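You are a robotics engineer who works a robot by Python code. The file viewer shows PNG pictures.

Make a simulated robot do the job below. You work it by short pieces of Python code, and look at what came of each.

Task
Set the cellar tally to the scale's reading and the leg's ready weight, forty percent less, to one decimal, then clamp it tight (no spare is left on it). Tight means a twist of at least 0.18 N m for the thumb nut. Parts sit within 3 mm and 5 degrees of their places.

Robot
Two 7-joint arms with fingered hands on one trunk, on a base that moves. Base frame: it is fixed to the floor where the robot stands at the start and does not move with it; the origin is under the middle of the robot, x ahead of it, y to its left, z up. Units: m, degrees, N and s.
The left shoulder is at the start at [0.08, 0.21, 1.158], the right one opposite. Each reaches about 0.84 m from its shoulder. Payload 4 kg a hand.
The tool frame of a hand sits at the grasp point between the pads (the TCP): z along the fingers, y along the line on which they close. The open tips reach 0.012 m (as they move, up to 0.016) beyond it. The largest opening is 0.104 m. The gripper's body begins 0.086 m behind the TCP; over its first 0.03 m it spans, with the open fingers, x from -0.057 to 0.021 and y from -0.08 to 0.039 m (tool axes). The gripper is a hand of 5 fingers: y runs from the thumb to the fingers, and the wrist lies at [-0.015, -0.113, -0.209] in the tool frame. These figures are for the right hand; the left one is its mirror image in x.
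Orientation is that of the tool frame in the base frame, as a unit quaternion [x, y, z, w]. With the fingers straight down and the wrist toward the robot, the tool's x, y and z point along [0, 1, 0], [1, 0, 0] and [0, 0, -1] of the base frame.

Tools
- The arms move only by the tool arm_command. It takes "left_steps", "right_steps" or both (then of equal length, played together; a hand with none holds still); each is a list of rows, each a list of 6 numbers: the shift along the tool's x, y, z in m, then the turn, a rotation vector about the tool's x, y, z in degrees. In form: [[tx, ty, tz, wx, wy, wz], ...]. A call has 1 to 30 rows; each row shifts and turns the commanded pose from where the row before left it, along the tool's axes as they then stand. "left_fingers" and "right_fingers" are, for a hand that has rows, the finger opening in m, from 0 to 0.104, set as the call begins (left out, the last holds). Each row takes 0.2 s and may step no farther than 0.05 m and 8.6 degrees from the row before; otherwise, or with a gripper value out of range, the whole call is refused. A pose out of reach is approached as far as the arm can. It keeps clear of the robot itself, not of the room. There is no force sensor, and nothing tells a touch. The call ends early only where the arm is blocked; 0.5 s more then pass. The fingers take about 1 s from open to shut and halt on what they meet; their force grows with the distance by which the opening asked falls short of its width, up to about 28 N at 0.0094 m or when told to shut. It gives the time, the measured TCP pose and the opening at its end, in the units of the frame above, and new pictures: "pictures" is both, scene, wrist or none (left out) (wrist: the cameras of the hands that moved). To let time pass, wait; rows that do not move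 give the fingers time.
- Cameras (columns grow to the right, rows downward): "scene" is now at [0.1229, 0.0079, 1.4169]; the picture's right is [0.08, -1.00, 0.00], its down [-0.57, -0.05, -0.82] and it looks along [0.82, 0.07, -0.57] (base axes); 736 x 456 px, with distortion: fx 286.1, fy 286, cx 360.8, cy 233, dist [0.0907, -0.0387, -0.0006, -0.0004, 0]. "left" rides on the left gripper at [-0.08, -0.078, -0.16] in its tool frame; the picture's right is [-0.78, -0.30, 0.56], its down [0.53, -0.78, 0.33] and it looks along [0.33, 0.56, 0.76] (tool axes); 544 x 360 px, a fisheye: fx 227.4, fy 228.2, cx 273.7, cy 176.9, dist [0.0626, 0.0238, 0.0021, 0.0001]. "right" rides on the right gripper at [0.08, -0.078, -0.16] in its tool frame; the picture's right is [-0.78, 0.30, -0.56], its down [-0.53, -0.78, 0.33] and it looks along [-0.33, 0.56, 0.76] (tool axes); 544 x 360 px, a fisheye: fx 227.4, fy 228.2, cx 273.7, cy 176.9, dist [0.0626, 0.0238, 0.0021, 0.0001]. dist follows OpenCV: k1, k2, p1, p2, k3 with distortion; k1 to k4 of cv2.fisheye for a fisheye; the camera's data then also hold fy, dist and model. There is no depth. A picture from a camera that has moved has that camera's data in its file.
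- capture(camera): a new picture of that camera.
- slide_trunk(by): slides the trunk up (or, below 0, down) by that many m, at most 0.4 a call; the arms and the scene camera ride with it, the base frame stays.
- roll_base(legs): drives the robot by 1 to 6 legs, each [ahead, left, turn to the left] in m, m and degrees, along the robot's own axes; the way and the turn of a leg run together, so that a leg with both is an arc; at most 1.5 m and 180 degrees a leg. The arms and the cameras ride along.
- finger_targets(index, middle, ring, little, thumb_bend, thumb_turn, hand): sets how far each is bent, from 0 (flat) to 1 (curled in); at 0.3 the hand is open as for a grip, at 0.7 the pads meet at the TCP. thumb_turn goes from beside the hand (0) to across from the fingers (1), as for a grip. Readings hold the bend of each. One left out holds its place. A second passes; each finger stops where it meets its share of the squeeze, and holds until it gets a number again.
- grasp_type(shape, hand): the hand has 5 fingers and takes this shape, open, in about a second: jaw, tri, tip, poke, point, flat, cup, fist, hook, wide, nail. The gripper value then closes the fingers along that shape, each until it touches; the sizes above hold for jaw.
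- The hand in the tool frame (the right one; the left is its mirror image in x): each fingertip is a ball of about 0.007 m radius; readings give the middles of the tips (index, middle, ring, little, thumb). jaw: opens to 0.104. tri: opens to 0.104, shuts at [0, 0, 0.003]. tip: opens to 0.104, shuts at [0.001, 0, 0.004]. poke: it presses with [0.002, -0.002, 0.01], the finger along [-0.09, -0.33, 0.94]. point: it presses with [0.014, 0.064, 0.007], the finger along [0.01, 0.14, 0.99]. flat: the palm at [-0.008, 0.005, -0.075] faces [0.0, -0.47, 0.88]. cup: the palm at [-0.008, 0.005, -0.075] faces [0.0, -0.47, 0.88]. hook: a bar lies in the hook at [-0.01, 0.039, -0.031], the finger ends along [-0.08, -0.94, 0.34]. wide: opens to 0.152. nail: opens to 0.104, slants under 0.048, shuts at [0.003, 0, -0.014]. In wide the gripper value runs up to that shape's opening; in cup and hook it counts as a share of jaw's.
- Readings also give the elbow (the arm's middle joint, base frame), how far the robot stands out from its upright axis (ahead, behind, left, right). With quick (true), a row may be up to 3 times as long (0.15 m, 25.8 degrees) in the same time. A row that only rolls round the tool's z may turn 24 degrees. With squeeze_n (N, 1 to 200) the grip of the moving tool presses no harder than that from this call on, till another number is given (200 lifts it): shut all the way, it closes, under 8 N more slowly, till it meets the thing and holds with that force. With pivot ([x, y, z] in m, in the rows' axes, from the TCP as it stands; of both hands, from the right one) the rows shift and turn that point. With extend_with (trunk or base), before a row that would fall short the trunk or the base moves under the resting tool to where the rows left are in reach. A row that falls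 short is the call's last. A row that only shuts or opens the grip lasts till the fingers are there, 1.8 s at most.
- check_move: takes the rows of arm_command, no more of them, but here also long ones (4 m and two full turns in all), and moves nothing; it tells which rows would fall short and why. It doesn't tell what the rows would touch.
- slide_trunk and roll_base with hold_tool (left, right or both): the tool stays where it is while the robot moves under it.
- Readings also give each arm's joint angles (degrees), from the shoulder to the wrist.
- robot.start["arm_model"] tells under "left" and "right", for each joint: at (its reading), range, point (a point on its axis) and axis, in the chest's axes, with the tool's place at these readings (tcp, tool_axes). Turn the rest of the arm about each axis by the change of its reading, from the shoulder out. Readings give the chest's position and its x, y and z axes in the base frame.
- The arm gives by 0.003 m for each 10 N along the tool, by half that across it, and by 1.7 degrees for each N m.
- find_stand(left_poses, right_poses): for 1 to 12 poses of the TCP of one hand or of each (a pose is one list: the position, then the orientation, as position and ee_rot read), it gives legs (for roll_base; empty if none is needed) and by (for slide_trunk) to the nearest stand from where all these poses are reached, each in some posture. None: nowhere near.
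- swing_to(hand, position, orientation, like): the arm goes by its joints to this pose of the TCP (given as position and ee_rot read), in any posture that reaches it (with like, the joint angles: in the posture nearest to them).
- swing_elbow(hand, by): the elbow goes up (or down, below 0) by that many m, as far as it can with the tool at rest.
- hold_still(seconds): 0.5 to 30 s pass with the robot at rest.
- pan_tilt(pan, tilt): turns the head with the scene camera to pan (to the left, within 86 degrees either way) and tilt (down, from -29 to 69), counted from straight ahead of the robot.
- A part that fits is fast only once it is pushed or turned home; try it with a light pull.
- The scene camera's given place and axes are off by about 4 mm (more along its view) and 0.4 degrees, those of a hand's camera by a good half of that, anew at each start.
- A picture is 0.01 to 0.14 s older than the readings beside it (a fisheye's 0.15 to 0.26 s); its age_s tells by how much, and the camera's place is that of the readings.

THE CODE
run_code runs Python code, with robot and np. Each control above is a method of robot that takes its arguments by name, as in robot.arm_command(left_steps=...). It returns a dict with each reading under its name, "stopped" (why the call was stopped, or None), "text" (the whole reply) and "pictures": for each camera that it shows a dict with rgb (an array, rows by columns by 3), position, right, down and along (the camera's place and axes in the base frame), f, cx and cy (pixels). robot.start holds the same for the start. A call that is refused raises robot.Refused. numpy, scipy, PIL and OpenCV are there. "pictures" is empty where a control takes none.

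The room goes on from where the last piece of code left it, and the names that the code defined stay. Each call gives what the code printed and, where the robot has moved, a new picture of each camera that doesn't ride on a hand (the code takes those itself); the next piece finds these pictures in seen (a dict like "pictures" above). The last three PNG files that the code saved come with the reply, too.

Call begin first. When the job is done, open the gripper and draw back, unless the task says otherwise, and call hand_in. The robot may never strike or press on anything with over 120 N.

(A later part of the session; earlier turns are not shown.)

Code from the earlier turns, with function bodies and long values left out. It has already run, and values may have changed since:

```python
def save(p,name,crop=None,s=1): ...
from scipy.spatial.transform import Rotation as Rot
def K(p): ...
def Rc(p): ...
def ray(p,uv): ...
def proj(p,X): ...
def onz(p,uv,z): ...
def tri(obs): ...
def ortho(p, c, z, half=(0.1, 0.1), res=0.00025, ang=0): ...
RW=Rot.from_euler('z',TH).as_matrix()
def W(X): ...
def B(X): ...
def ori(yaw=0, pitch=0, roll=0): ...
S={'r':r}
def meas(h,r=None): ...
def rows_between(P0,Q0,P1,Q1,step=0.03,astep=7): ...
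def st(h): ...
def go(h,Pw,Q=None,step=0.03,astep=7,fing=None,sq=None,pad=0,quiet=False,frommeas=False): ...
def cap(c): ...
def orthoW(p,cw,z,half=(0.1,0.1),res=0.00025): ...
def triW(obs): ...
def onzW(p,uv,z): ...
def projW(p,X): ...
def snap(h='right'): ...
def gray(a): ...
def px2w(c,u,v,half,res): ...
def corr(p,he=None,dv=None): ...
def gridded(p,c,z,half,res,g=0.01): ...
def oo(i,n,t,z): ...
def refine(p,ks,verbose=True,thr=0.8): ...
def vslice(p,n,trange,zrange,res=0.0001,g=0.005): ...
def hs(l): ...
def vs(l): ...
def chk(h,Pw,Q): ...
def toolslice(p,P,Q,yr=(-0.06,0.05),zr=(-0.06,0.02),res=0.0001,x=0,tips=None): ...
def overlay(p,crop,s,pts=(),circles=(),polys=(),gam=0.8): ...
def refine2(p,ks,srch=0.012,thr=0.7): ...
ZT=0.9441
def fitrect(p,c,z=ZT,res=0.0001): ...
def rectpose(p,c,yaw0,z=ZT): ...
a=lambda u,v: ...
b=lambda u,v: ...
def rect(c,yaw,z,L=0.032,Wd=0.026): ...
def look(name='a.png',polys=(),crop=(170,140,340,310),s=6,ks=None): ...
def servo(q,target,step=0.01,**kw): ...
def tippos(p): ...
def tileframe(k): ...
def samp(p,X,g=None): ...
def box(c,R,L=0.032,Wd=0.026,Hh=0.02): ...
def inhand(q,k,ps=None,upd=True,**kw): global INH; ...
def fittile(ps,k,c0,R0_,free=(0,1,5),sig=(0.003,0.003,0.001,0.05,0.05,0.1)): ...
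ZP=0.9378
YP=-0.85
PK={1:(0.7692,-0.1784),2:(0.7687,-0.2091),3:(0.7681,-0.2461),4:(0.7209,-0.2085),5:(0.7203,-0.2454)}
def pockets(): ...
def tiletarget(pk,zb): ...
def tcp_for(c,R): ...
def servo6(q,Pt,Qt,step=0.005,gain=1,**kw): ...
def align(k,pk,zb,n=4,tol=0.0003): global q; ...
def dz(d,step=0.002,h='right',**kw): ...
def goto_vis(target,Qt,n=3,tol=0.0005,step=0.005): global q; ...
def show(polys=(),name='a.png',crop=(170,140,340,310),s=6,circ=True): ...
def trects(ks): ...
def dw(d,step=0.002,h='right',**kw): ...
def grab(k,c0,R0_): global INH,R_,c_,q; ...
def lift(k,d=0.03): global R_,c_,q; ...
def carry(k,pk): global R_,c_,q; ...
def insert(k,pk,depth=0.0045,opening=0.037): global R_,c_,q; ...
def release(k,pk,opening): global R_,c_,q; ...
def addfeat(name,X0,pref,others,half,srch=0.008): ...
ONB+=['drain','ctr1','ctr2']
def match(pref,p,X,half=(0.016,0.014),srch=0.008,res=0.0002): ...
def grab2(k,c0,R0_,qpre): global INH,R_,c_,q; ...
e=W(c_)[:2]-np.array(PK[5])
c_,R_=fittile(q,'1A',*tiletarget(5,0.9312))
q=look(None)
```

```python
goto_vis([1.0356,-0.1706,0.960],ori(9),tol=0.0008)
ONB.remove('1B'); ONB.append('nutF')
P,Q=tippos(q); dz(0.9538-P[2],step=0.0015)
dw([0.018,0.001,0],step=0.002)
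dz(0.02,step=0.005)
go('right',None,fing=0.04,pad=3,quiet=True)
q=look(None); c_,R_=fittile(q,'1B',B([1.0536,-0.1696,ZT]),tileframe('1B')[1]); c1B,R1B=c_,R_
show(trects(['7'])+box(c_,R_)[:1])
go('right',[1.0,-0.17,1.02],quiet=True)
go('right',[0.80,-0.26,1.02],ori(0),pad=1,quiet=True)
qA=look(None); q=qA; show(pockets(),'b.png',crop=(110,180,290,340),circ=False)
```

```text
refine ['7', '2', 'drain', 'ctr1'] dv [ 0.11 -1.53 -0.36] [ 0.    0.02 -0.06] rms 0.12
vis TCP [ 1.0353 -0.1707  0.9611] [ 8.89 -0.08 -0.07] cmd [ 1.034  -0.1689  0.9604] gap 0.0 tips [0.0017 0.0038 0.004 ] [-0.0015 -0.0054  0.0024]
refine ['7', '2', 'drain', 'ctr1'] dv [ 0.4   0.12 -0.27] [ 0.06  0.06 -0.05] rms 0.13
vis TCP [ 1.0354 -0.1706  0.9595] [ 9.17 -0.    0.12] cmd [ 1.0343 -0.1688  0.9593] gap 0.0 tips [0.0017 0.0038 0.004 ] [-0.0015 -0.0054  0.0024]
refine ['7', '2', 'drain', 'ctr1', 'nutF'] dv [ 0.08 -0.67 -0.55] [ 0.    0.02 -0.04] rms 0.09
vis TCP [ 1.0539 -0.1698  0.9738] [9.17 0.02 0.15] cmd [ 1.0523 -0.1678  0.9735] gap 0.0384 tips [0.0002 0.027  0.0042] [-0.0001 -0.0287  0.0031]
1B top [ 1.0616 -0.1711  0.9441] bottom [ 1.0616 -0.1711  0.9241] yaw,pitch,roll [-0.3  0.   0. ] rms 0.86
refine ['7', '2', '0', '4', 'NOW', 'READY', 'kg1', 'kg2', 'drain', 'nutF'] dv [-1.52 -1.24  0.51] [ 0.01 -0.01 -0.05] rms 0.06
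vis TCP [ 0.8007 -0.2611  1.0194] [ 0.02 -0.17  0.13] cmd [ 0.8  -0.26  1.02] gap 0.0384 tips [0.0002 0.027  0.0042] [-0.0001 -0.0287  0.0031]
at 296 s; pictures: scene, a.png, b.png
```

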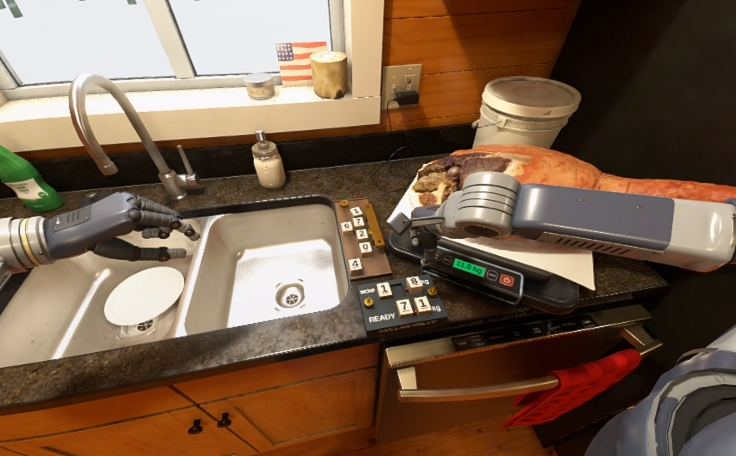

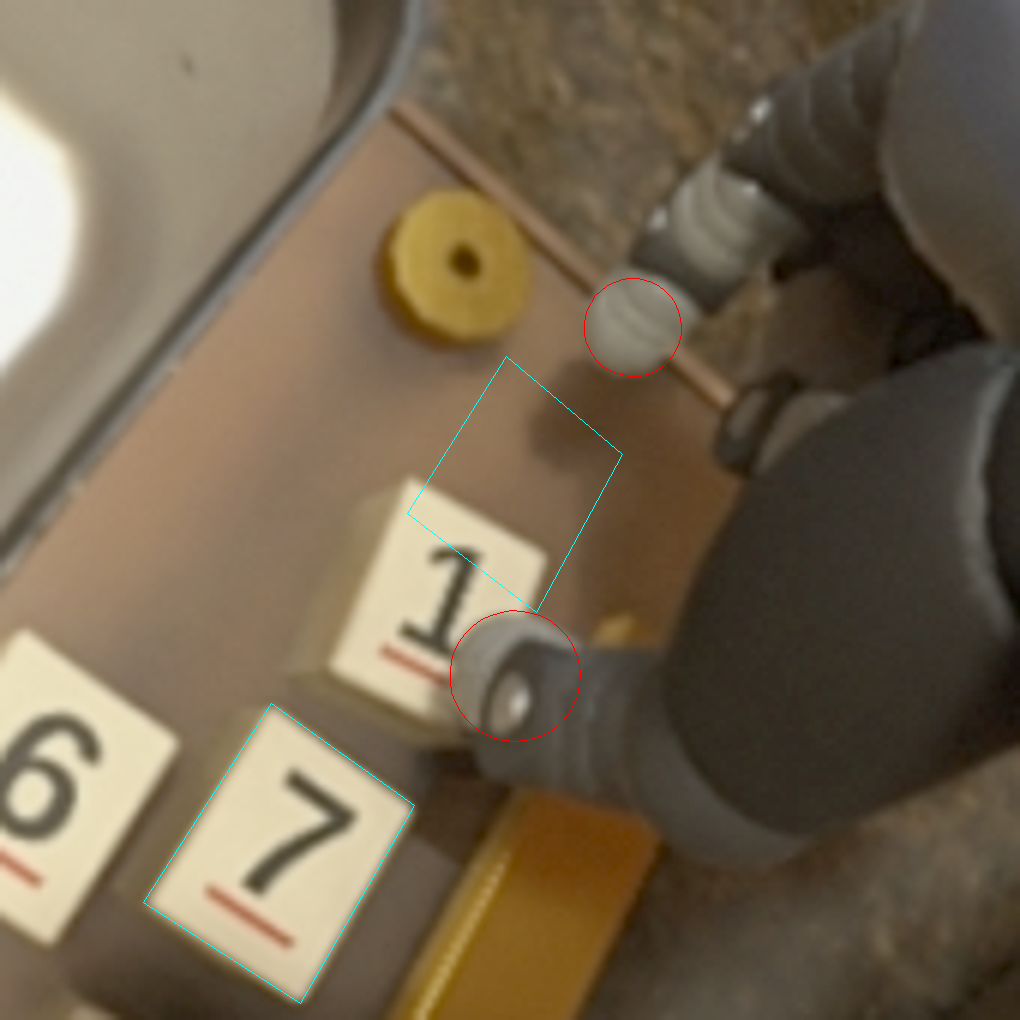

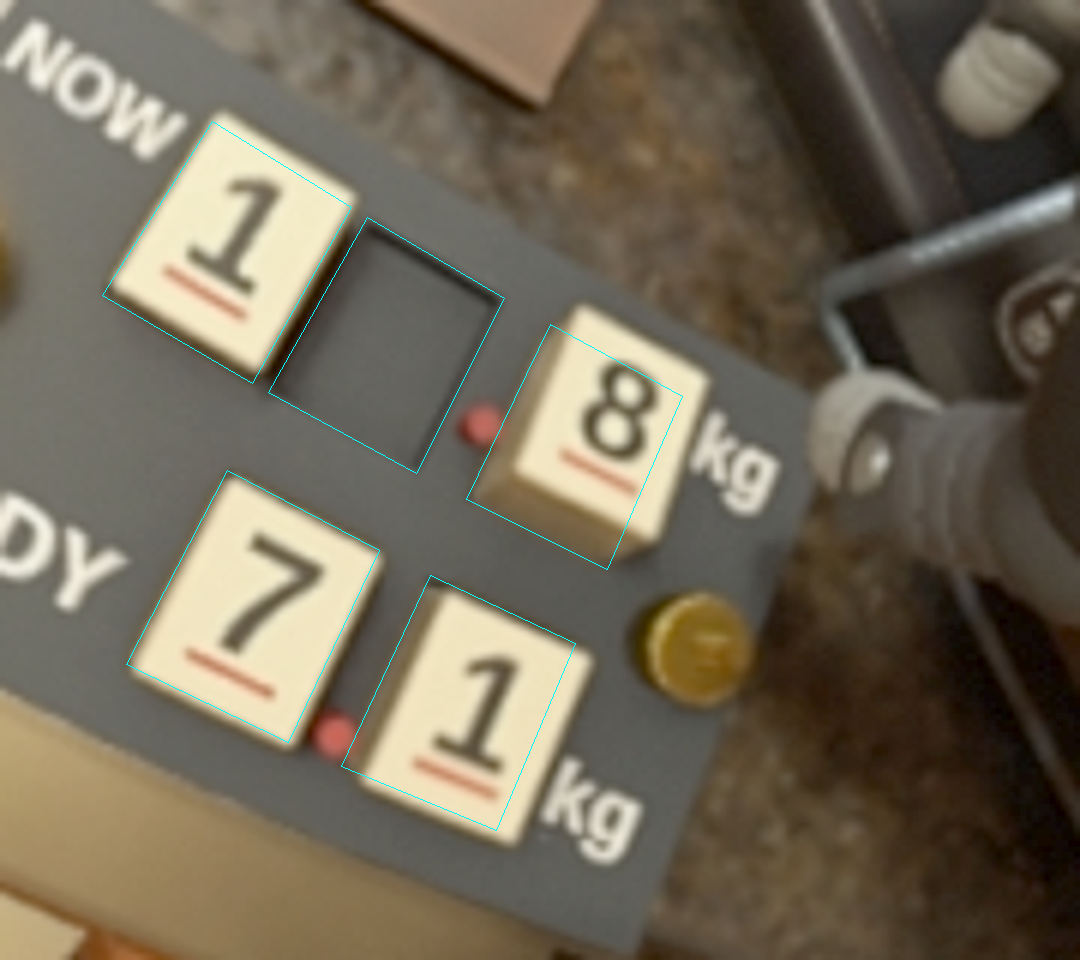

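```python
go('right',[0.76,-0.28,1.03],ori(-25),pad=1,quiet=True); qB=look(None)
go('right',[0.79,-0.25,1.02],ori(0,-25),pad=1,quiet=True); qC=look(None)
c0,R0_=tiletarget(3,0.9345); R0_=R0_@Rot.from_euler('y',12,degrees=True).as_matrix(); c0=c0+B([0.003,0,0])
c8,R8=fittile([qA,qB,qC],'8',c0,R0_,free=range(6),sig=(.01,.01,.01,.3,.3,.3))
for k,pk in (('1C',1),('7R',4),('1A',5)): fittile([qA,qB,qC],k,*tiletarget(pk,0.9312),free=range(6),sig=(.01,.01,.01,.3,.3,.3))
q=qC; show(box(c8,R8)+pockets(),'a.png',crop=(120,200,300,360),circ=False)
```

```text
refine ['7', '2', '0', '4', 'NOW', 'READY', 'kg1', 'kg2', 'drain', 'nutF'] dv [-1.41 -1.21  0.95] [ 0.07 -0.04 -0.01] rms 0.09
vis TCP [ 0.7607 -0.2815  1.0298] [-24.91  -0.29   0.12] cmd [ 0.76 -0.28  1.03] gap 0.0384 tips [0.0002 0.027  0.0042] [-0.0001 -0.0287  0.0031]
refine ['7', '0', '4', 'NOW', 'READY', 'drain'] dv [ 0.04 -0.53  0.68] [ 0.01 -0.   -0.08] rms 0.05
vis TCP [ 0.7902 -0.2525  1.0196] [ -0.37 -24.81  -0.32] cmd [ 0.79 -0.25  1.02] gap 0.0384 tips [0.0002 0.027  0.0042] [-0.0001 -0.0287  0.0031]
8 top [ 0.7718 -0.2457  0.9551] bottom [ 0.7669 -0.2454  0.9357] yaw,pitch,roll [-0.1 14.   0.6] rms 0.2
1C top [ 0.7683 -0.1788  0.9523] bottom [ 0.7684 -0.1787  0.9323] yaw,pitch,roll [-1.2 -0.4  0.4] rms 0.29
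7R top [ 0.7201 -0.208   0.9521] bottom [ 0.7201 -0.2079  0.9321] yaw,pitch,roll [-0.8  0.   0.4] rms 0.22
1A top [ 0.7194 -0.2451  0.952 ] bottom [ 0.7196 -0.2452  0.932 ] yaw,pitch,roll [-0.6 -0.4 -0.2] rms 0.18
at 300 s; pictures: scene, a.png
```

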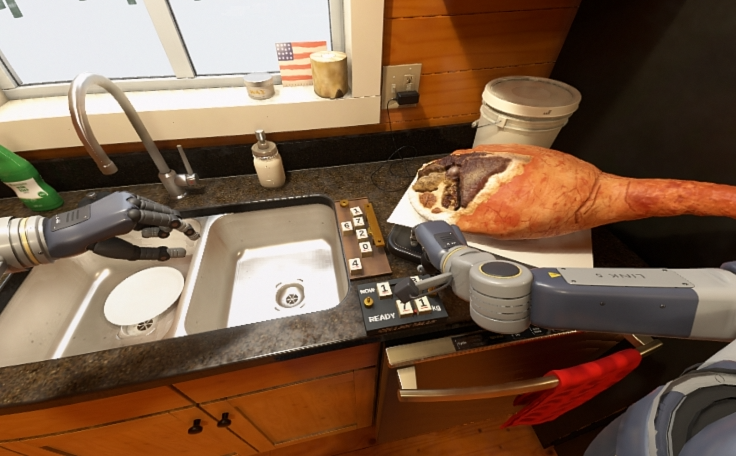

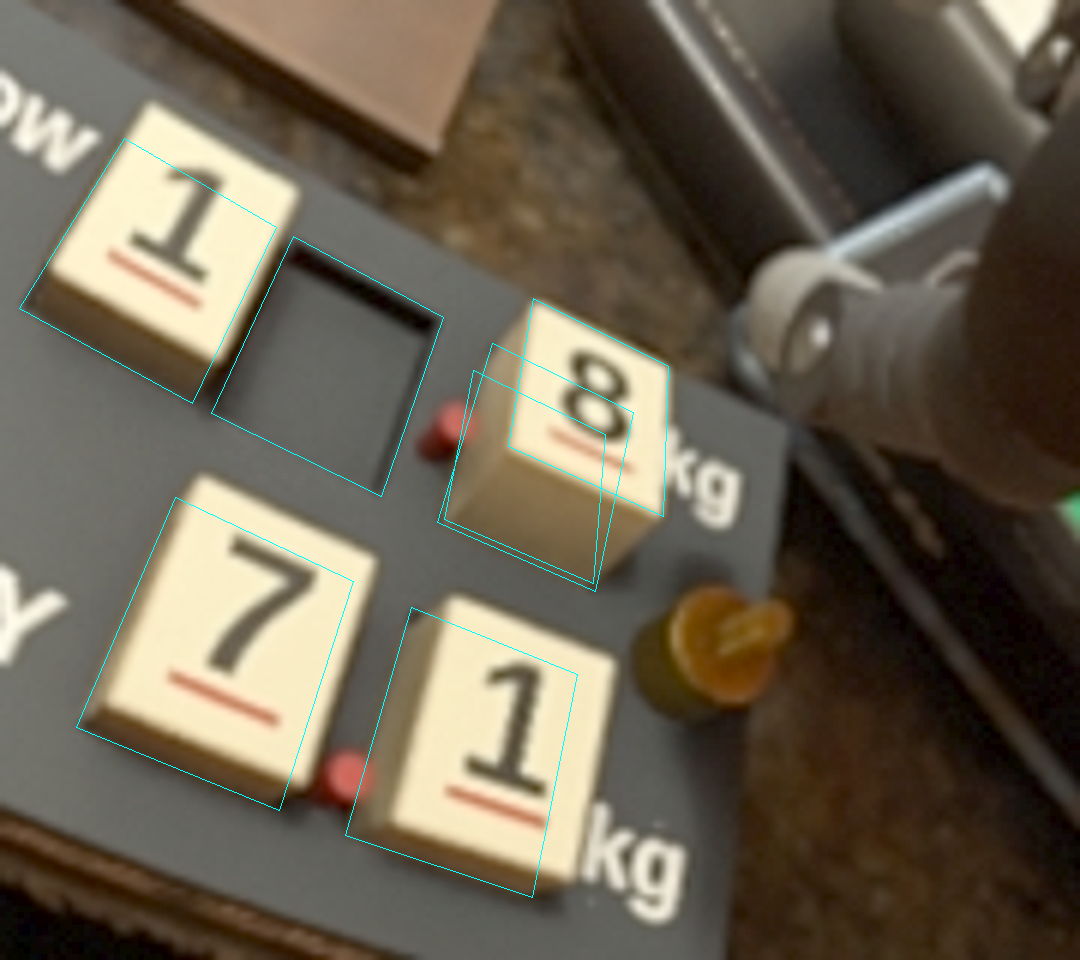

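```python
go('right',[0.7725,-0.2457,1.0],ori(-0.8),pad=1,quiet=True)
go('right',[0.7725,-0.2457,0.978],step=0.008,pad=1,quiet=True); q=look(None)
goto_vis([0.7725,-0.2457,0.9665],ori(-0.8),tol=0.0007)
ims=[]
for i in range(3):
    dw([0.004 if i==0 else 0.002,0,0],step=0.001); q=look(None)
    P,Q=tippos(q); ims.append(overlay(q,(200,150,320,280),4,polys=box(c8,R8)[:1],gam=0.7))
save(hs(ims),'a.png')
```

```text
refine ['7', '2', '0', '4', 'NOW', 'READY', 'drain', 'nutF'] dv [-1.03 -1.11 -0.36] [ 0.02 -0.   -0.04] rms 0.09
vis TCP [ 0.7731 -0.247   0.9777] [-1.02  0.03  0.33] cmd [ 0.7725 -0.2457  0.978 ] gap 0.0384 tips [0.0002 0.027  0.0042] [-0.0001 -0.0287  0.0031]
refine ['7', '2', '0', '4', 'NOW', 'READY', 'drain', 'nutF'] dv [-0.35 -0.77  0.02] [-0.   -0.01 -0.04] rms 0.09
vis TCP [ 0.7716 -0.2466  0.9665] [-0.67 -0.03 -0.22] cmd [ 0.7719 -0.2444  0.9668] gap 0.0384 tips [0.0002 0.027  0.0042] [-0.0001 -0.0287  0.0031]
refine ['7', '2', '0', '4', 'NOW', 'READY', 'drain', 'nutF'] dv [ 0.2  -0.71  0.  ] [ 0.02 -0.01 -0.11] rms 0.09
vis TCP [ 0.7728 -0.2454  0.9665] [-0.64 -0.04 -0.26] cmd [ 0.7728 -0.2435  0.9669] gap 0.0384 tips [0.0002 0.027  0.0042] [-0.0001 -0.0287  0.0031]
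refine ['7', '2', '0', '4', 'NOW', 'READY', 'drain'] dv [ 0.04 -0.37 -0.01] [ 0.02 -0.04  0.  ] rms 0.05
vis TCP [ 0.7767 -0.245   0.9665] [-0.67  0.03 -0.24] cmd [ 0.7768 -0.2435  0.9669] gap 0.0384 tips [0.0002 0.027  0.0042] [-0.0001 -0.0287  0.0031]
refine ['7', '2', '0', '4', 'NOW', 'READY', 'drain'] dv [ 1.09 -1.05 -0.46] [ 0.02  0.01 -0.05] rms 0.04
vis TCP [ 0.7793 -0.2452  0.9667] [-0.67 -0.02 -0.27] cmd [ 0.7788 -0.2435  0.9669] gap 0.0384 tips [0.0002 0.027  0.0042] [-0.0001 -0.0287  0.0031]
refine ['7', '2', '0', '4', 'NOW', 'READY', 'drain', 'nutF'] dv [ 0.53 -0.86 -0.09] [ 0.06 -0.02 -0.03] rms 0.09
vis TCP [ 0.7816 -0.245   0.9667] [-0.67 -0.03 -0.27] cmd [ 0.7808 -0.2435  0.9669] gap 0.0384 tips [0.0002 0.027  0.0042] [-0.0001 -0.0287  0.0031]
at 310 s; pictures: scene, a.png
```

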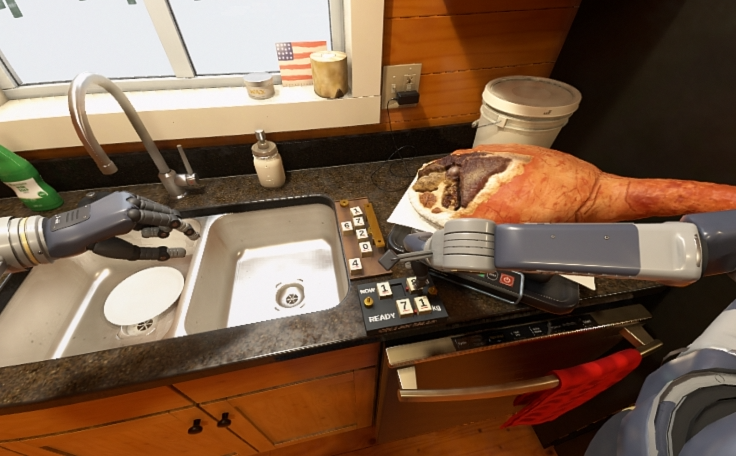

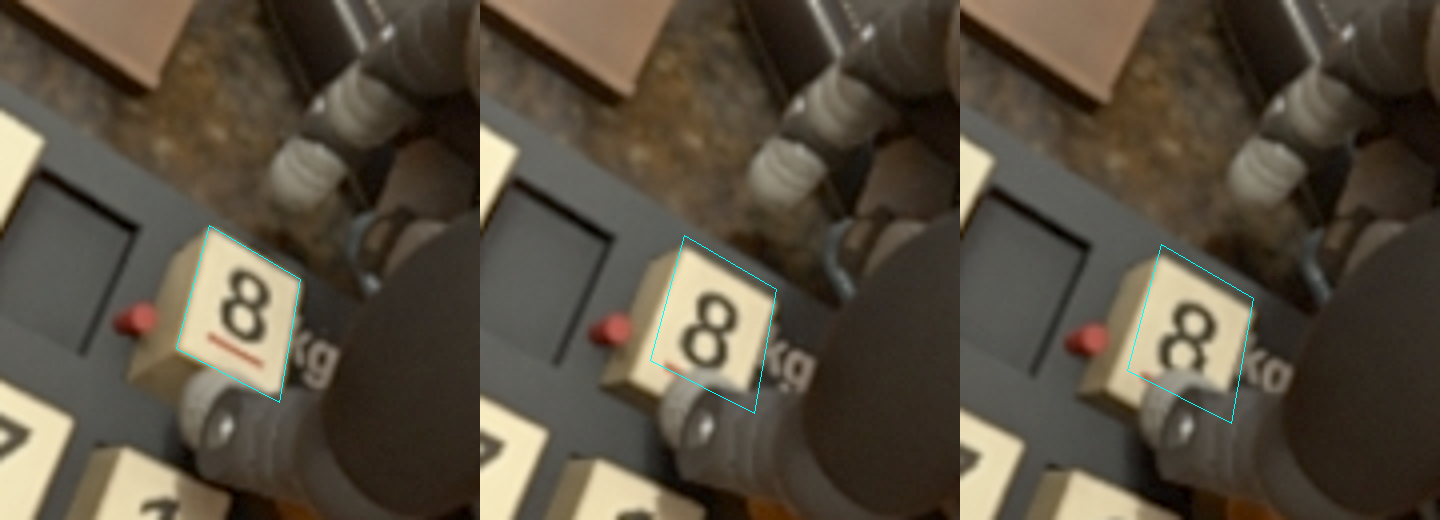

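```python
dz(0.04,step=0.01)
go('right',[0.80,-0.26,1.02],ori(0),pad=1,quiet=True); qA=look(None)
go('right',[0.79,-0.25,1.02],ori(0,-25),pad=1,quiet=True); qC=look(None)
for k,pk in (('8',3),('1C',1),('7R',4),('1A',5)): fittile([qA,qC],k,*tiletarget(pk,0.9321),free=range(6),sig=(.01,.01,.01,.3,.3,.3))
go('right',[0.88,-0.19,1.02],ori(0),quiet=True)
go('right',[1.0436,-0.169,1.0],ori(9),quiet=True)
go('right',[1.0436,-0.169,0.972],step=0.01,pad=1,quiet=True)
q=look(None,ks=ONB+['1B'])
ey=np.array([np.cos(np.radians(9)),np.sin(np.radians(9)),0])
th0=np.array([1.0150,-0.1738,0.9515])
goto_vis(th0+0.0287*ey+[0,0,0.003+0.003],ori(9),tol=0.0007)
show(trects(['1B','7']))
```

```text
refine ['7', '2', '0', '4', 'NOW', 'READY', 'kg1', 'kg2', 'drain', 'nutF'] dv [ 0.43 -1.02 -0.18] [ 0.02 -0.03 -0.  ] rms 0.07
vis TCP [ 0.8004 -0.2624  1.019 ] [-0.16 -0.09  0.24] cmd [ 0.8  -0.26  1.02] gap 0.0384 tips [0.0002 0.027  0.0042] [-0.0001 -0.0287  0.0031]
refine ['7', '0', '4', 'NOW', 'READY', 'kg1', 'drain'] dv [-0.62 -0.46  0.86] [-0.03  0.   -0.01] rms 0.05
vis TCP [ 0.7902 -0.2516  1.0193] [ -0.12 -25.08   0.12] cmd [ 0.79 -0.25  1.02] gap 0.0384 tips [0.0002 0.027  0.0042] [-0.0001 -0.0287  0.0031]
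8 top [ 0.7685 -0.2457  0.9522] bottom [ 0.7684 -0.2456  0.9322] yaw,pitch,roll [-0.7  0.2  0.4] rms 0.15
1C top [ 0.7683 -0.1789  0.9523] bottom [ 0.7684 -0.1786  0.9324] yaw,pitch,roll [-1.1 -0.3  0.8] rms 0.31
7R top [ 0.7201 -0.208   0.9522] bottom [ 0.72   -0.2077  0.9322] yaw,pitch,roll [-0.8  0.2  0.9] rms 0.23
1A top [ 0.7194 -0.2451  0.9522] bottom [ 0.7196 -0.245   0.9322] yaw,pitch,roll [-0.5 -0.7  0.1] rms 0.18
refine ['7', '2', 'drain', 'ctr1', 'nutF', '1B'] dv [ 0.76 -1.38  0.2 ] [ 0.06 -0.01 -0.22] rms 0.34
vis TCP [ 1.0447 -0.1718  0.9722] [ 8.8  -0.12  0.17] cmd [ 1.0436 -0.169   0.972 ] gap 0.0384 tips [0.0002 0.027  0.0042] [-0.0001 -0.0287  0.0031]
refine ['7', '2', 'drain', 'ctr1', 'nutF'] dv [ 0.11 -1.98  0.52] [ 0.   -0.02 -0.13] rms 0.06
vis TCP [ 1.0444 -0.1697  0.9573] [ 8.8   0.07 -0.31] cmd [ 1.0422 -0.1665  0.9573] gap 0.0384 tips [0.0002 0.027  0.0042] [-0.0001 -0.0287  0.0031]
refine ['7', '2', 'drain', 'ctr1', 'nutF'] dv [ 0.08 -0.39  0.06] [ 0.04  0.02 -0.06] rms 0.08
vis TCP [ 1.0427 -0.1691  0.9578] [9.3  0.02 0.08] cmd [ 1.0412 -0.1661  0.9575] gap 0.0384 tips [0.0002 0.027  0.0042] [-0.0001 -0.0287  0.0031]
at 322 s; pictures: scene, a.png
```

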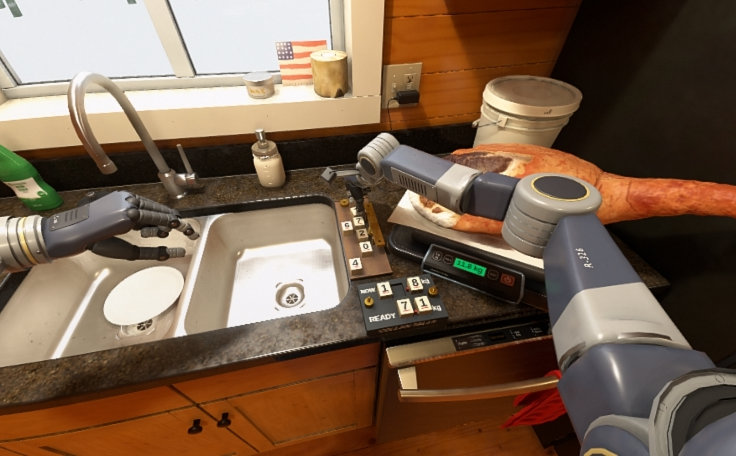

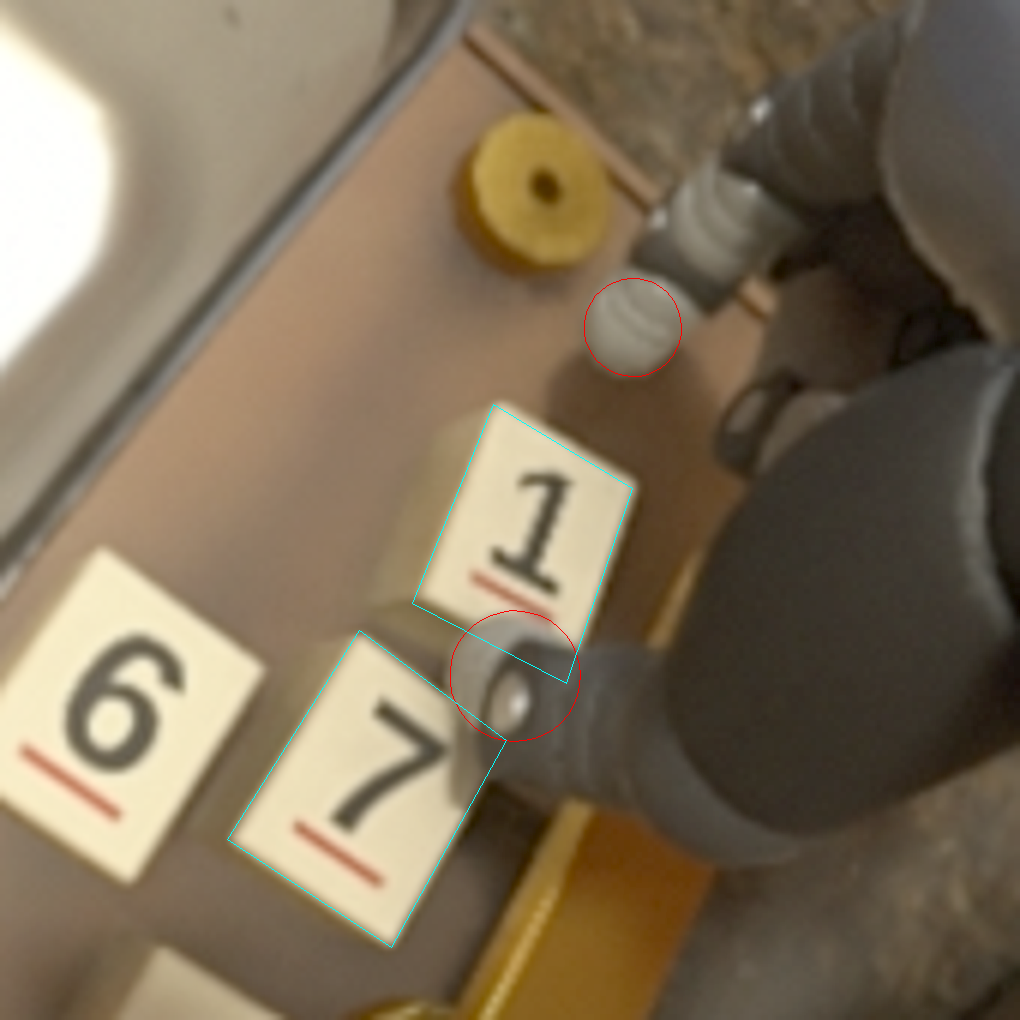

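```python
dz(-0.004); ims=[]
for a_,b_ in ((0.003,-0.0015),(0.003,-0.003),(0.004,-0.004),(0.003,-0.0035)):
    dw(a_*ey+[0,0,b_],step=0.0015); q=look(None); ims.append(overlay(q,(200,150,320,280),3,polys=trects(['1B','7']),gam=0.7))
save(hs(ims),'b.png')
P,Q=tippos(q); c_,R_=fittile(q,'1B',np.r_[(P+0.004*Q[:,1])[:2],ZT],tileframe('1B')[1])
show(trects(['7'])+box(c_,R_)[:1])
```

```text
refine ['7', '2', 'drain', 'ctr1', 'nutF'] dv [ 0.07 -2.16  0.79] [ 0.01  0.02 -0.07] rms 0.67
vis TCP [ 1.0458 -0.1677  0.9527] [9.32 0.03 0.1 ] cmd [ 1.0442 -0.1656  0.952 ] gap 0.0392 tips [0.0002 0.027  0.0042] [-0.0001 -0.0287  0.0031]
refine ['7', '2', 'drain', 'ctr1', 'nutF'] dv [ 0.41 -0.59 -0.65] [ 0.03  0.03 -0.09] rms 0.75
vis TCP [ 1.0485 -0.1674  0.9494] [9.29 0.02 0.07] cmd [ 1.0471 -0.1652  0.949 ] gap 0.0393 tips [0.0002 0.027  0.0042] [-0.0001 -0.0287  0.0031]
refine ['7', 'drain', 'ctr1', 'nutF'] dv [ 1.4  -1.95 -1.61] [0.02 0.3  0.02] rms 0.23
vis TCP [ 1.0544 -0.1674  0.9445] [9.42 0.2  0.27] cmd [ 1.0511 -0.1645  0.945 ] gap 0.0395 tips [0.0002 0.027  0.0042] [-0.0001 -0.0287  0.0031]
refine ['7', 'drain', 'ctr1', 'nutF'] dv [ 2.5  -2.   -0.21] [0.01 0.22 0.02] rms 0.81
vis TCP [ 1.0574 -0.1662  0.9413] [9.35 0.23 0.25] cmd [ 1.0541 -0.1641  0.9415] gap 0.0396 tips [0.0002 0.027  0.0042] [-0.0001 -0.0287  0.0031]
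1B top [ 1.0633 -0.1681  0.9441] bottom [ 1.0633 -0.1681  0.9241] yaw,pitch,roll [-10.9   0.    0. ] rms 1.2
at 330 s; pictures: scene, b.png, a.png
```

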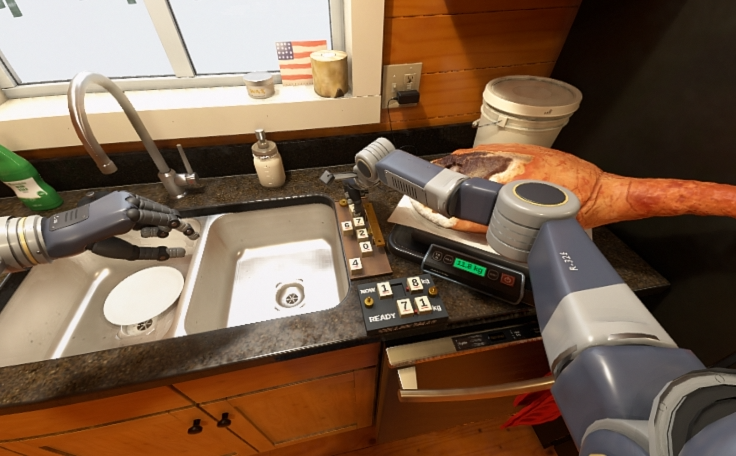

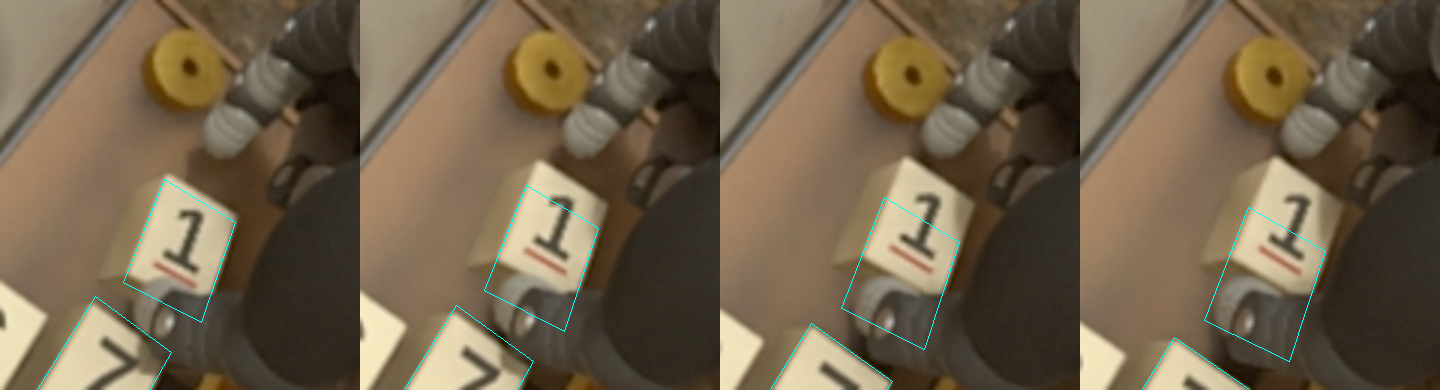

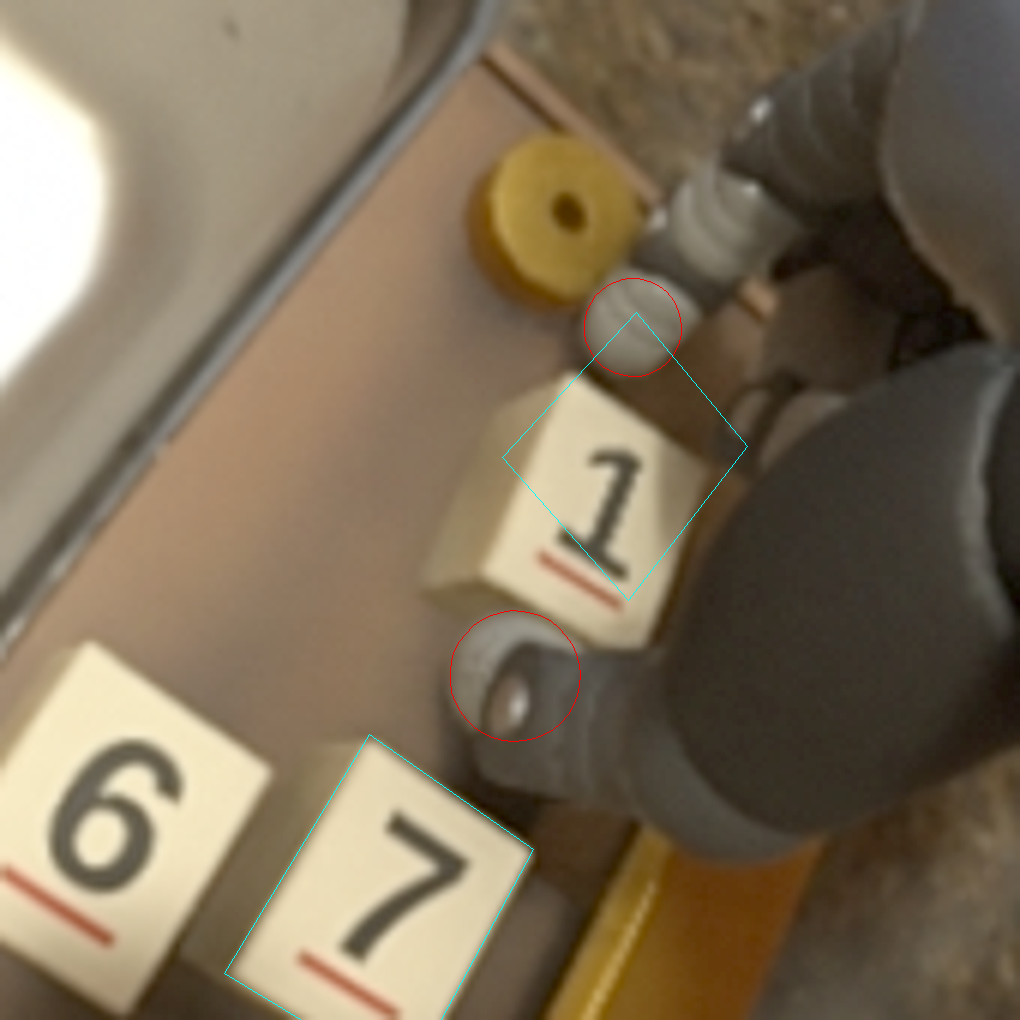

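```python
ONB.remove('7')
q=look(None); P,Q=tippos(q)
c_,R_=fittile(q,'1B',np.r_[(P-0.005*Q[:,1])[:2],ZT],tileframe('1B')[1])
yw=Rot.from_matrix(RW.T@R_).as_euler('ZYX',degrees=True)[0]
tg=W(c_)+0.0015*ey; tg[2]=0.9420
goto_vis(tg,ori(yw),tol=0.0006,n=2)
c_,R_=fittile(q,'1B',c_,R_)
grab2('1B',c_,R_,q)
dz(0.004,step=0.001); q=look(None); inhand(q,'1B',upd=False)
print(S['r']['right_finger_gap'])
```

```text
refine ['drain', 'ctr1', 'nutF'] dv [ 0.66 -2.19  0.85] [ 0.07 -0.05 -0.02] rms 0.51
vis TCP [ 1.0556 -0.1665  0.9424] [ 9.32 -0.04  0.23] cmd [ 1.0541 -0.1641  0.9415] gap 0.0396 tips [0.0002 0.027  0.0042] [-0.0001 -0.0287  0.0031]
1B top [ 1.0512 -0.1695  0.9441] bottom [ 1.0512 -0.1695  0.9241] yaw,pitch,roll [6.5 0.  0. ] rms 0.49
refine ['drain', 'ctr1', 'nutF'] dv [-0.19 -1.68  0.13] [ 0.1  -0.04 -0.03] rms 0.48
vis TCP [ 1.0525 -0.17    0.9418] [6.38 0.1  0.13] cmd [ 1.0512 -0.1668  0.941 ] gap 0.0396 tips [0.0002 0.027  0.0042] [-0.0001 -0.0287  0.0031]
refine ['drain', 'ctr1', 'nutF'] dv [-0.52 -1.71  0.33] [ 0.22 -0.02 -0.02] rms 0.51
vis TCP [ 1.053  -0.1691  0.9419] [6.37 0.08 0.16] cmd [ 1.0514 -0.166   0.9412] gap 0.0396 tips [0.0002 0.027  0.0042] [-0.0001 -0.0287  0.0031]
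1B top [ 1.0514 -0.1696  0.9441] bottom [ 1.0514 -0.1696  0.9241] yaw,pitch,roll [6.7 0.  0. ] rms 0.42
gap 0.0286 [[-0.0001  0.0203  0.0045]
 [ 0.     -0.0215  0.0033]]
1B top [ 1.0522 -0.1697  0.9441] bottom [ 1.0522 -0.1697  0.9241] yaw,pitch,roll [6.6 0.  0. ] rms 0.42
INH [-0.0005 -0.0008 -0.0022]
refine ['drain', 'ctr1', 'nutF'] dv [-0.23 -1.59  0.18] [ 0.09 -0.04 -0.03] rms 0.5
vis TCP [ 1.0534 -0.1687  0.9457] [6.4  0.1  0.18] cmd [ 1.0514 -0.166   0.9452] gap 0.0286 tips [-0.0001  0.0203  0.0045] [ 0.     -0.0215  0.0033]
1B top [ 1.0526 -0.1693  0.948 ] bottom [ 1.0526 -0.1693  0.928 ] yaw,pitch,roll [6.5 0.  0. ] rms 0.43
  in hand [-0.0005 -0.0008 -0.0022] turn [-0.  -0.  -0.1]
0.0286
at 337 s; pictures: scene, a.png
```

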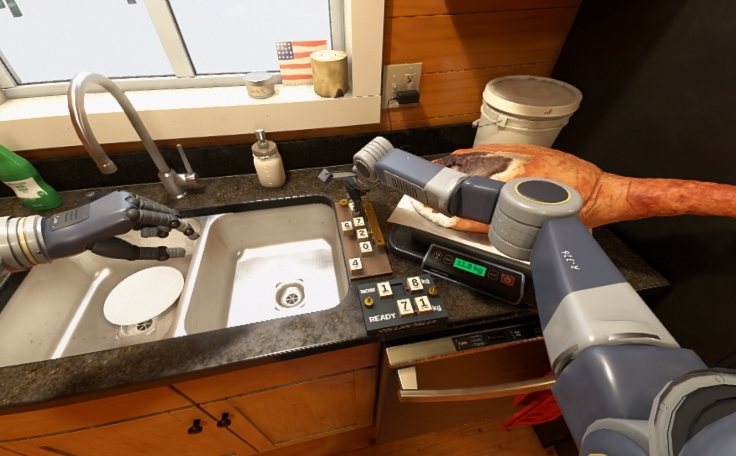

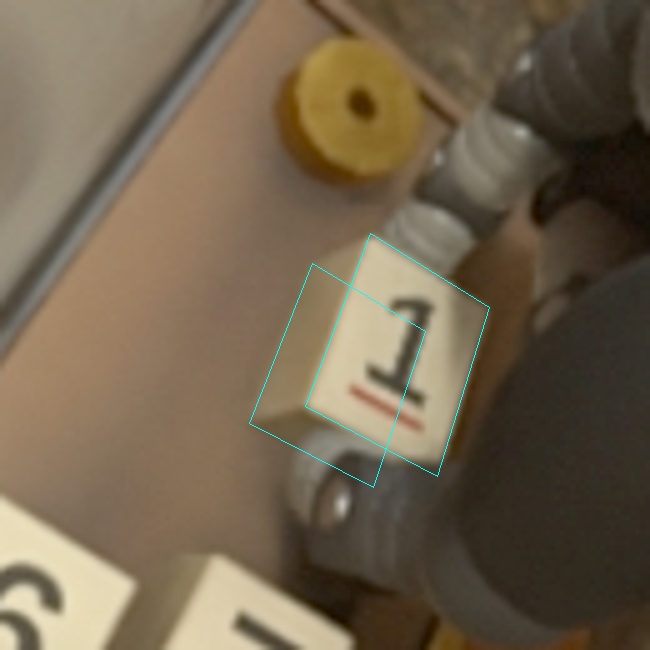

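```python
ONB=['NOW','READY','kg1','kg2','drain','ctr1']
lift('1B',0.026)
carry('1B',2)
inhand(q,'1B',upd=False,free=range(6))
```

```text
refine ['drain', 'ctr1'] dv [-0.03 -0.94  0.18] [ 0.04  0.01 -0.05] rms 0.08
vis TCP [ 1.0536 -0.1679  0.9712] [6.33 0.18 0.04] cmd [ 1.0514 -0.166   0.9712] gap 0.0286 tips [-0.0001  0.0203  0.0045] [ 0.     -0.0215  0.0033]
1B top [ 1.0528 -0.1685  0.9734] bottom [ 1.0528 -0.1685  0.9534] yaw,pitch,roll [ 6.4  0.1 -0.1] rms 0.41
  in hand [-0.0005 -0.0008 -0.0022] turn [-0.  -0.  -0.1]
right t 343.6 W [ 0.7691 -0.209   1.0003] yaw/.. [-1.3 -0.3  0.4] gap 0.0286 J [52.5, 94.3, -96.0, 122.0, 53.6, -72.0, 79.0] stopped None
right t 344.8 W [ 0.7703 -0.2086  0.9757] yaw/.. [-1.3 -0.3  0.4] gap 0.0286 J [51.8, 91.0, -101.2, 121.3, 47.5, -70.2, 81.3] stopped None
refine ['NOW', 'READY', 'drain'] dv [ 0.39 -0.68  0.26] [ 0.03 -0.    0.  ] rms 0.05
vis TCP [ 0.7707 -0.2089  0.975 ] [-1.2  -0.25  0.39] cmd [ 0.7695 -0.2086  0.9746] gap 0.0286 tips [-0.0001  0.0203  0.0045] [ 0.     -0.0215  0.0033]
1B top [ 0.7699 -0.2094  0.9772] bottom [ 0.77   -0.2093  0.9572] yaw,pitch,roll [-1.1 -0.3  0.2] rms 0.42
  in hand [-0.0005 -0.0007 -0.0022] turn [-0.  -0.  -0.1]
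1B top [ 0.77   -0.2094  0.9771] bottom [ 0.7705 -0.2086  0.9572] yaw,pitch,roll [-0.4 -1.4  2.4] rms 0.41
  in hand [-0.0005 -0.0007 -0.0022] turn [ 2.2 -1.   0.6]
at 345 s; pictures: scene, b.png, a.png
```

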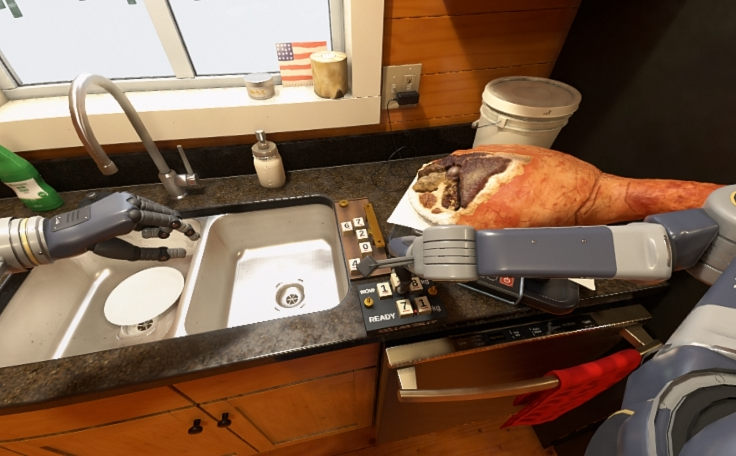

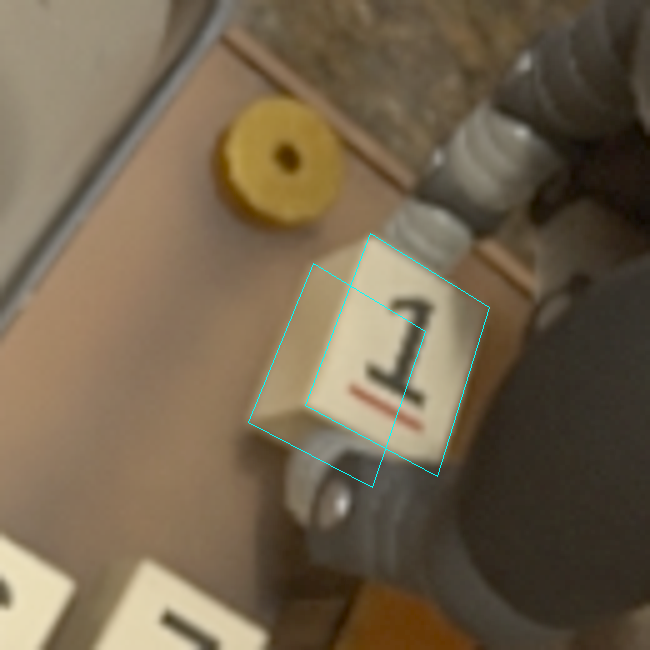

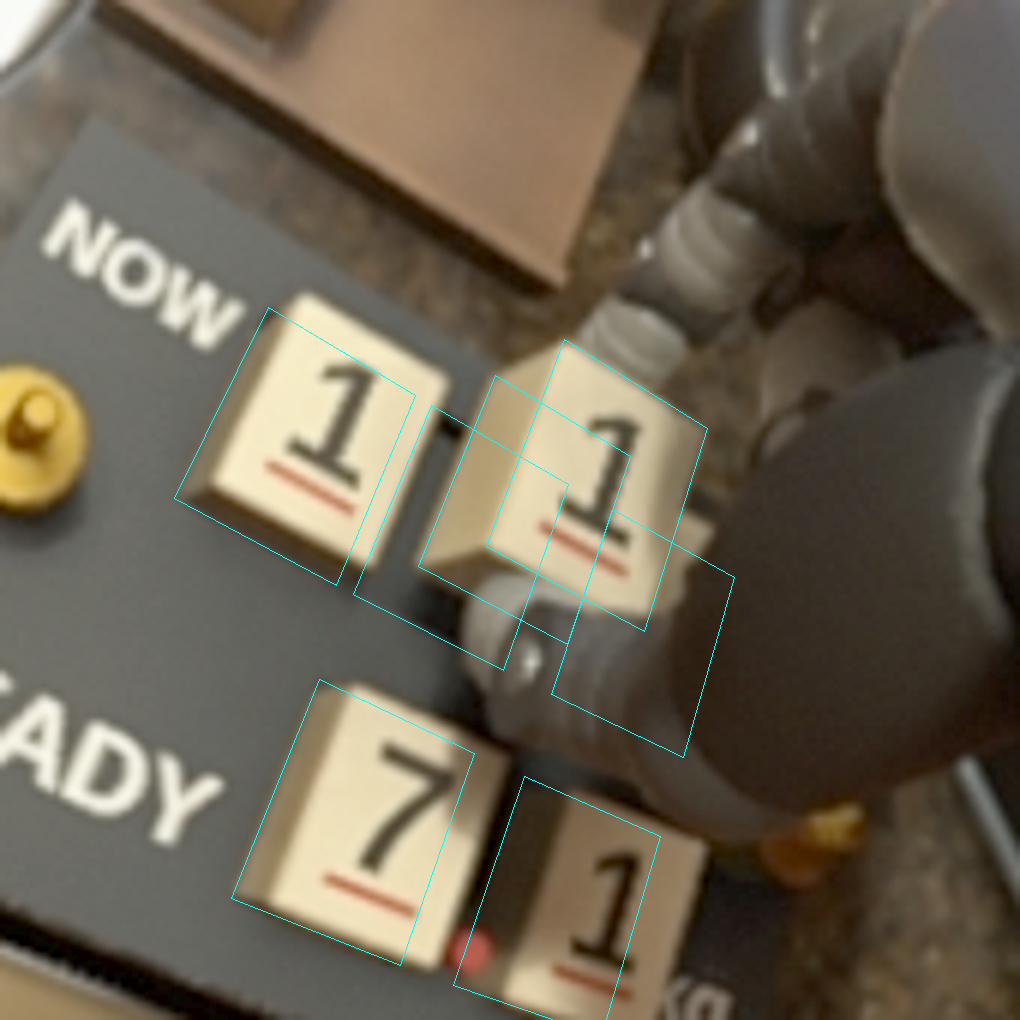

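```python
inhand(q,'1B')
align('1B',2,ZP+0.012,n=1); align('1B',2,ZP+0.002,tol=0.00035)
c_,R_=inhand(q,'1B',upd=False)
e=W(c_)[:2]-np.array(PK[2]); yw=Rot.from_matrix(RW.T@R_).as_euler('ZYX',degrees=True)[0]
print(e,yw)
if np.abs(e).max()<0.0006 and abs(yw-YP)<1.6:
    dw([-0.5*e[0],-0.5*e[1],ZP-0.0022-(c_[2]-0.02)],step=0.002); q=look(None); c_,R_=inhand(q,'1B',upd=False)
    show(box(c_,R_)[:1]+pockets(),'b.png',crop=(190,150,320,300),s=6,circ=False)
print(S['r']['right_bend'])
```

```text
1B top [ 0.7699 -0.2094  0.9772] bottom [ 0.77   -0.2093  0.9572] yaw,pitch,roll [-1.1 -0.3  0.2] rms 0.42
  in hand [-0.0005 -0.0007 -0.0022] turn [-0.  -0.  -0.1]
err mm [-1.25  0.26 -7.39] [-0.29  0.24  0.25]
refine ['NOW', 'READY', 'drain'] dv [-0.56 -0.9  -0.7 ] [ 0.01 -0.04 -0.04] rms 0.13
vis TCP [ 0.769  -0.2084  0.9684] [-1.18  0.45 -0.1 ] cmd [ 0.7683 -0.2083  0.9672] gap 0.0286 tips [-0.0001  0.0203  0.0045] [ 0.     -0.0215  0.0033]
1B top [ 0.7683 -0.2088  0.9706] bottom [ 0.7682 -0.2089  0.9506] yaw,pitch,roll [-1.1  0.4 -0.3] rms 0.46
  in hand [-0.0005 -0.0007 -0.0022] turn [ 0. -0. -0.]
err mm [  0.41  -0.27 -10.83] [ 0.36 -0.31  0.23]
refine ['NOW', 'READY', 'drain'] dv [-0.54  0.06  0.89] [ 0.03 -0.01 -0.  ] rms 0.05
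vis TCP [ 0.7702 -0.2087  0.956 ] [-0.64 -0.14  0.35] cmd [ 0.7687 -0.2086  0.9563] gap 0.0286 tips [-0.0001  0.0203  0.0045] [ 0.0005 -0.0217  0.0036]
err mm [-0.71  0.07  1.56] [-0.23  0.15 -0.31]
refine ['NOW', 'READY', 'drain'] dv [-0.35 -0.21 -0.3 ] [-0.01 -0.03 -0.05] rms 0.05
vis TCP [ 0.7694 -0.2088  0.9578] [-1.13 -0.05  0.33] cmd [ 0.768  -0.2085  0.9579] gap 0.0286 tips [-0.0001  0.0203  0.0045] [-0.0004 -0.0217  0.0035]
err mm [ 0.03  0.16 -0.27] [-0.18  0.07  0.19]
1B top [ 0.7689 -0.209   0.9601] bottom [ 0.769  -0.209   0.9401] yaw,pitch,roll [-1.9 -0.1  0.2] rms 0.44
  in hand [-0.0002 -0.0005 -0.0022] turn [-0.  -0.  -0.8]
1B top [ 0.7689 -0.209   0.9601] bottom [ 0.769  -0.209   0.9401] yaw,pitch,roll [-1.9 -0.1  0.2] rms 0.44
  in hand [-0.0002 -0.0005 -0.0022] turn [-0.  -0.  -0.8]
[0.0002 0.0001] -1.8530867551244588
refine ['NOW', 'READY', 'drain'] dv [0.49 0.87 0.11] [ 0.01 -0.   -0.02] rms 0.05
vis TCP [ 0.7695 -0.2085  0.9536] [-1.08 -0.14  0.3 ] cmd [ 0.7679 -0.2086  0.9534] gap 0.0286 tips [-0.0001  0.0203  0.0045] [-0.0004 -0.0217  0.0035]
1B top [ 0.7691 -0.2089  0.9558] bottom [ 0.7692 -0.2089  0.9358] yaw,pitch,roll [-0.9 -0.2  0.1] rms 0.46
  in hand [-0.0004 -0.0004 -0.0022] turn [0.  0.  0.1]
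[0.59, 1.0, 1.0, 1.0, 0.59, 1.0]
at 351 s; pictures: scene, a.png, b.png
```

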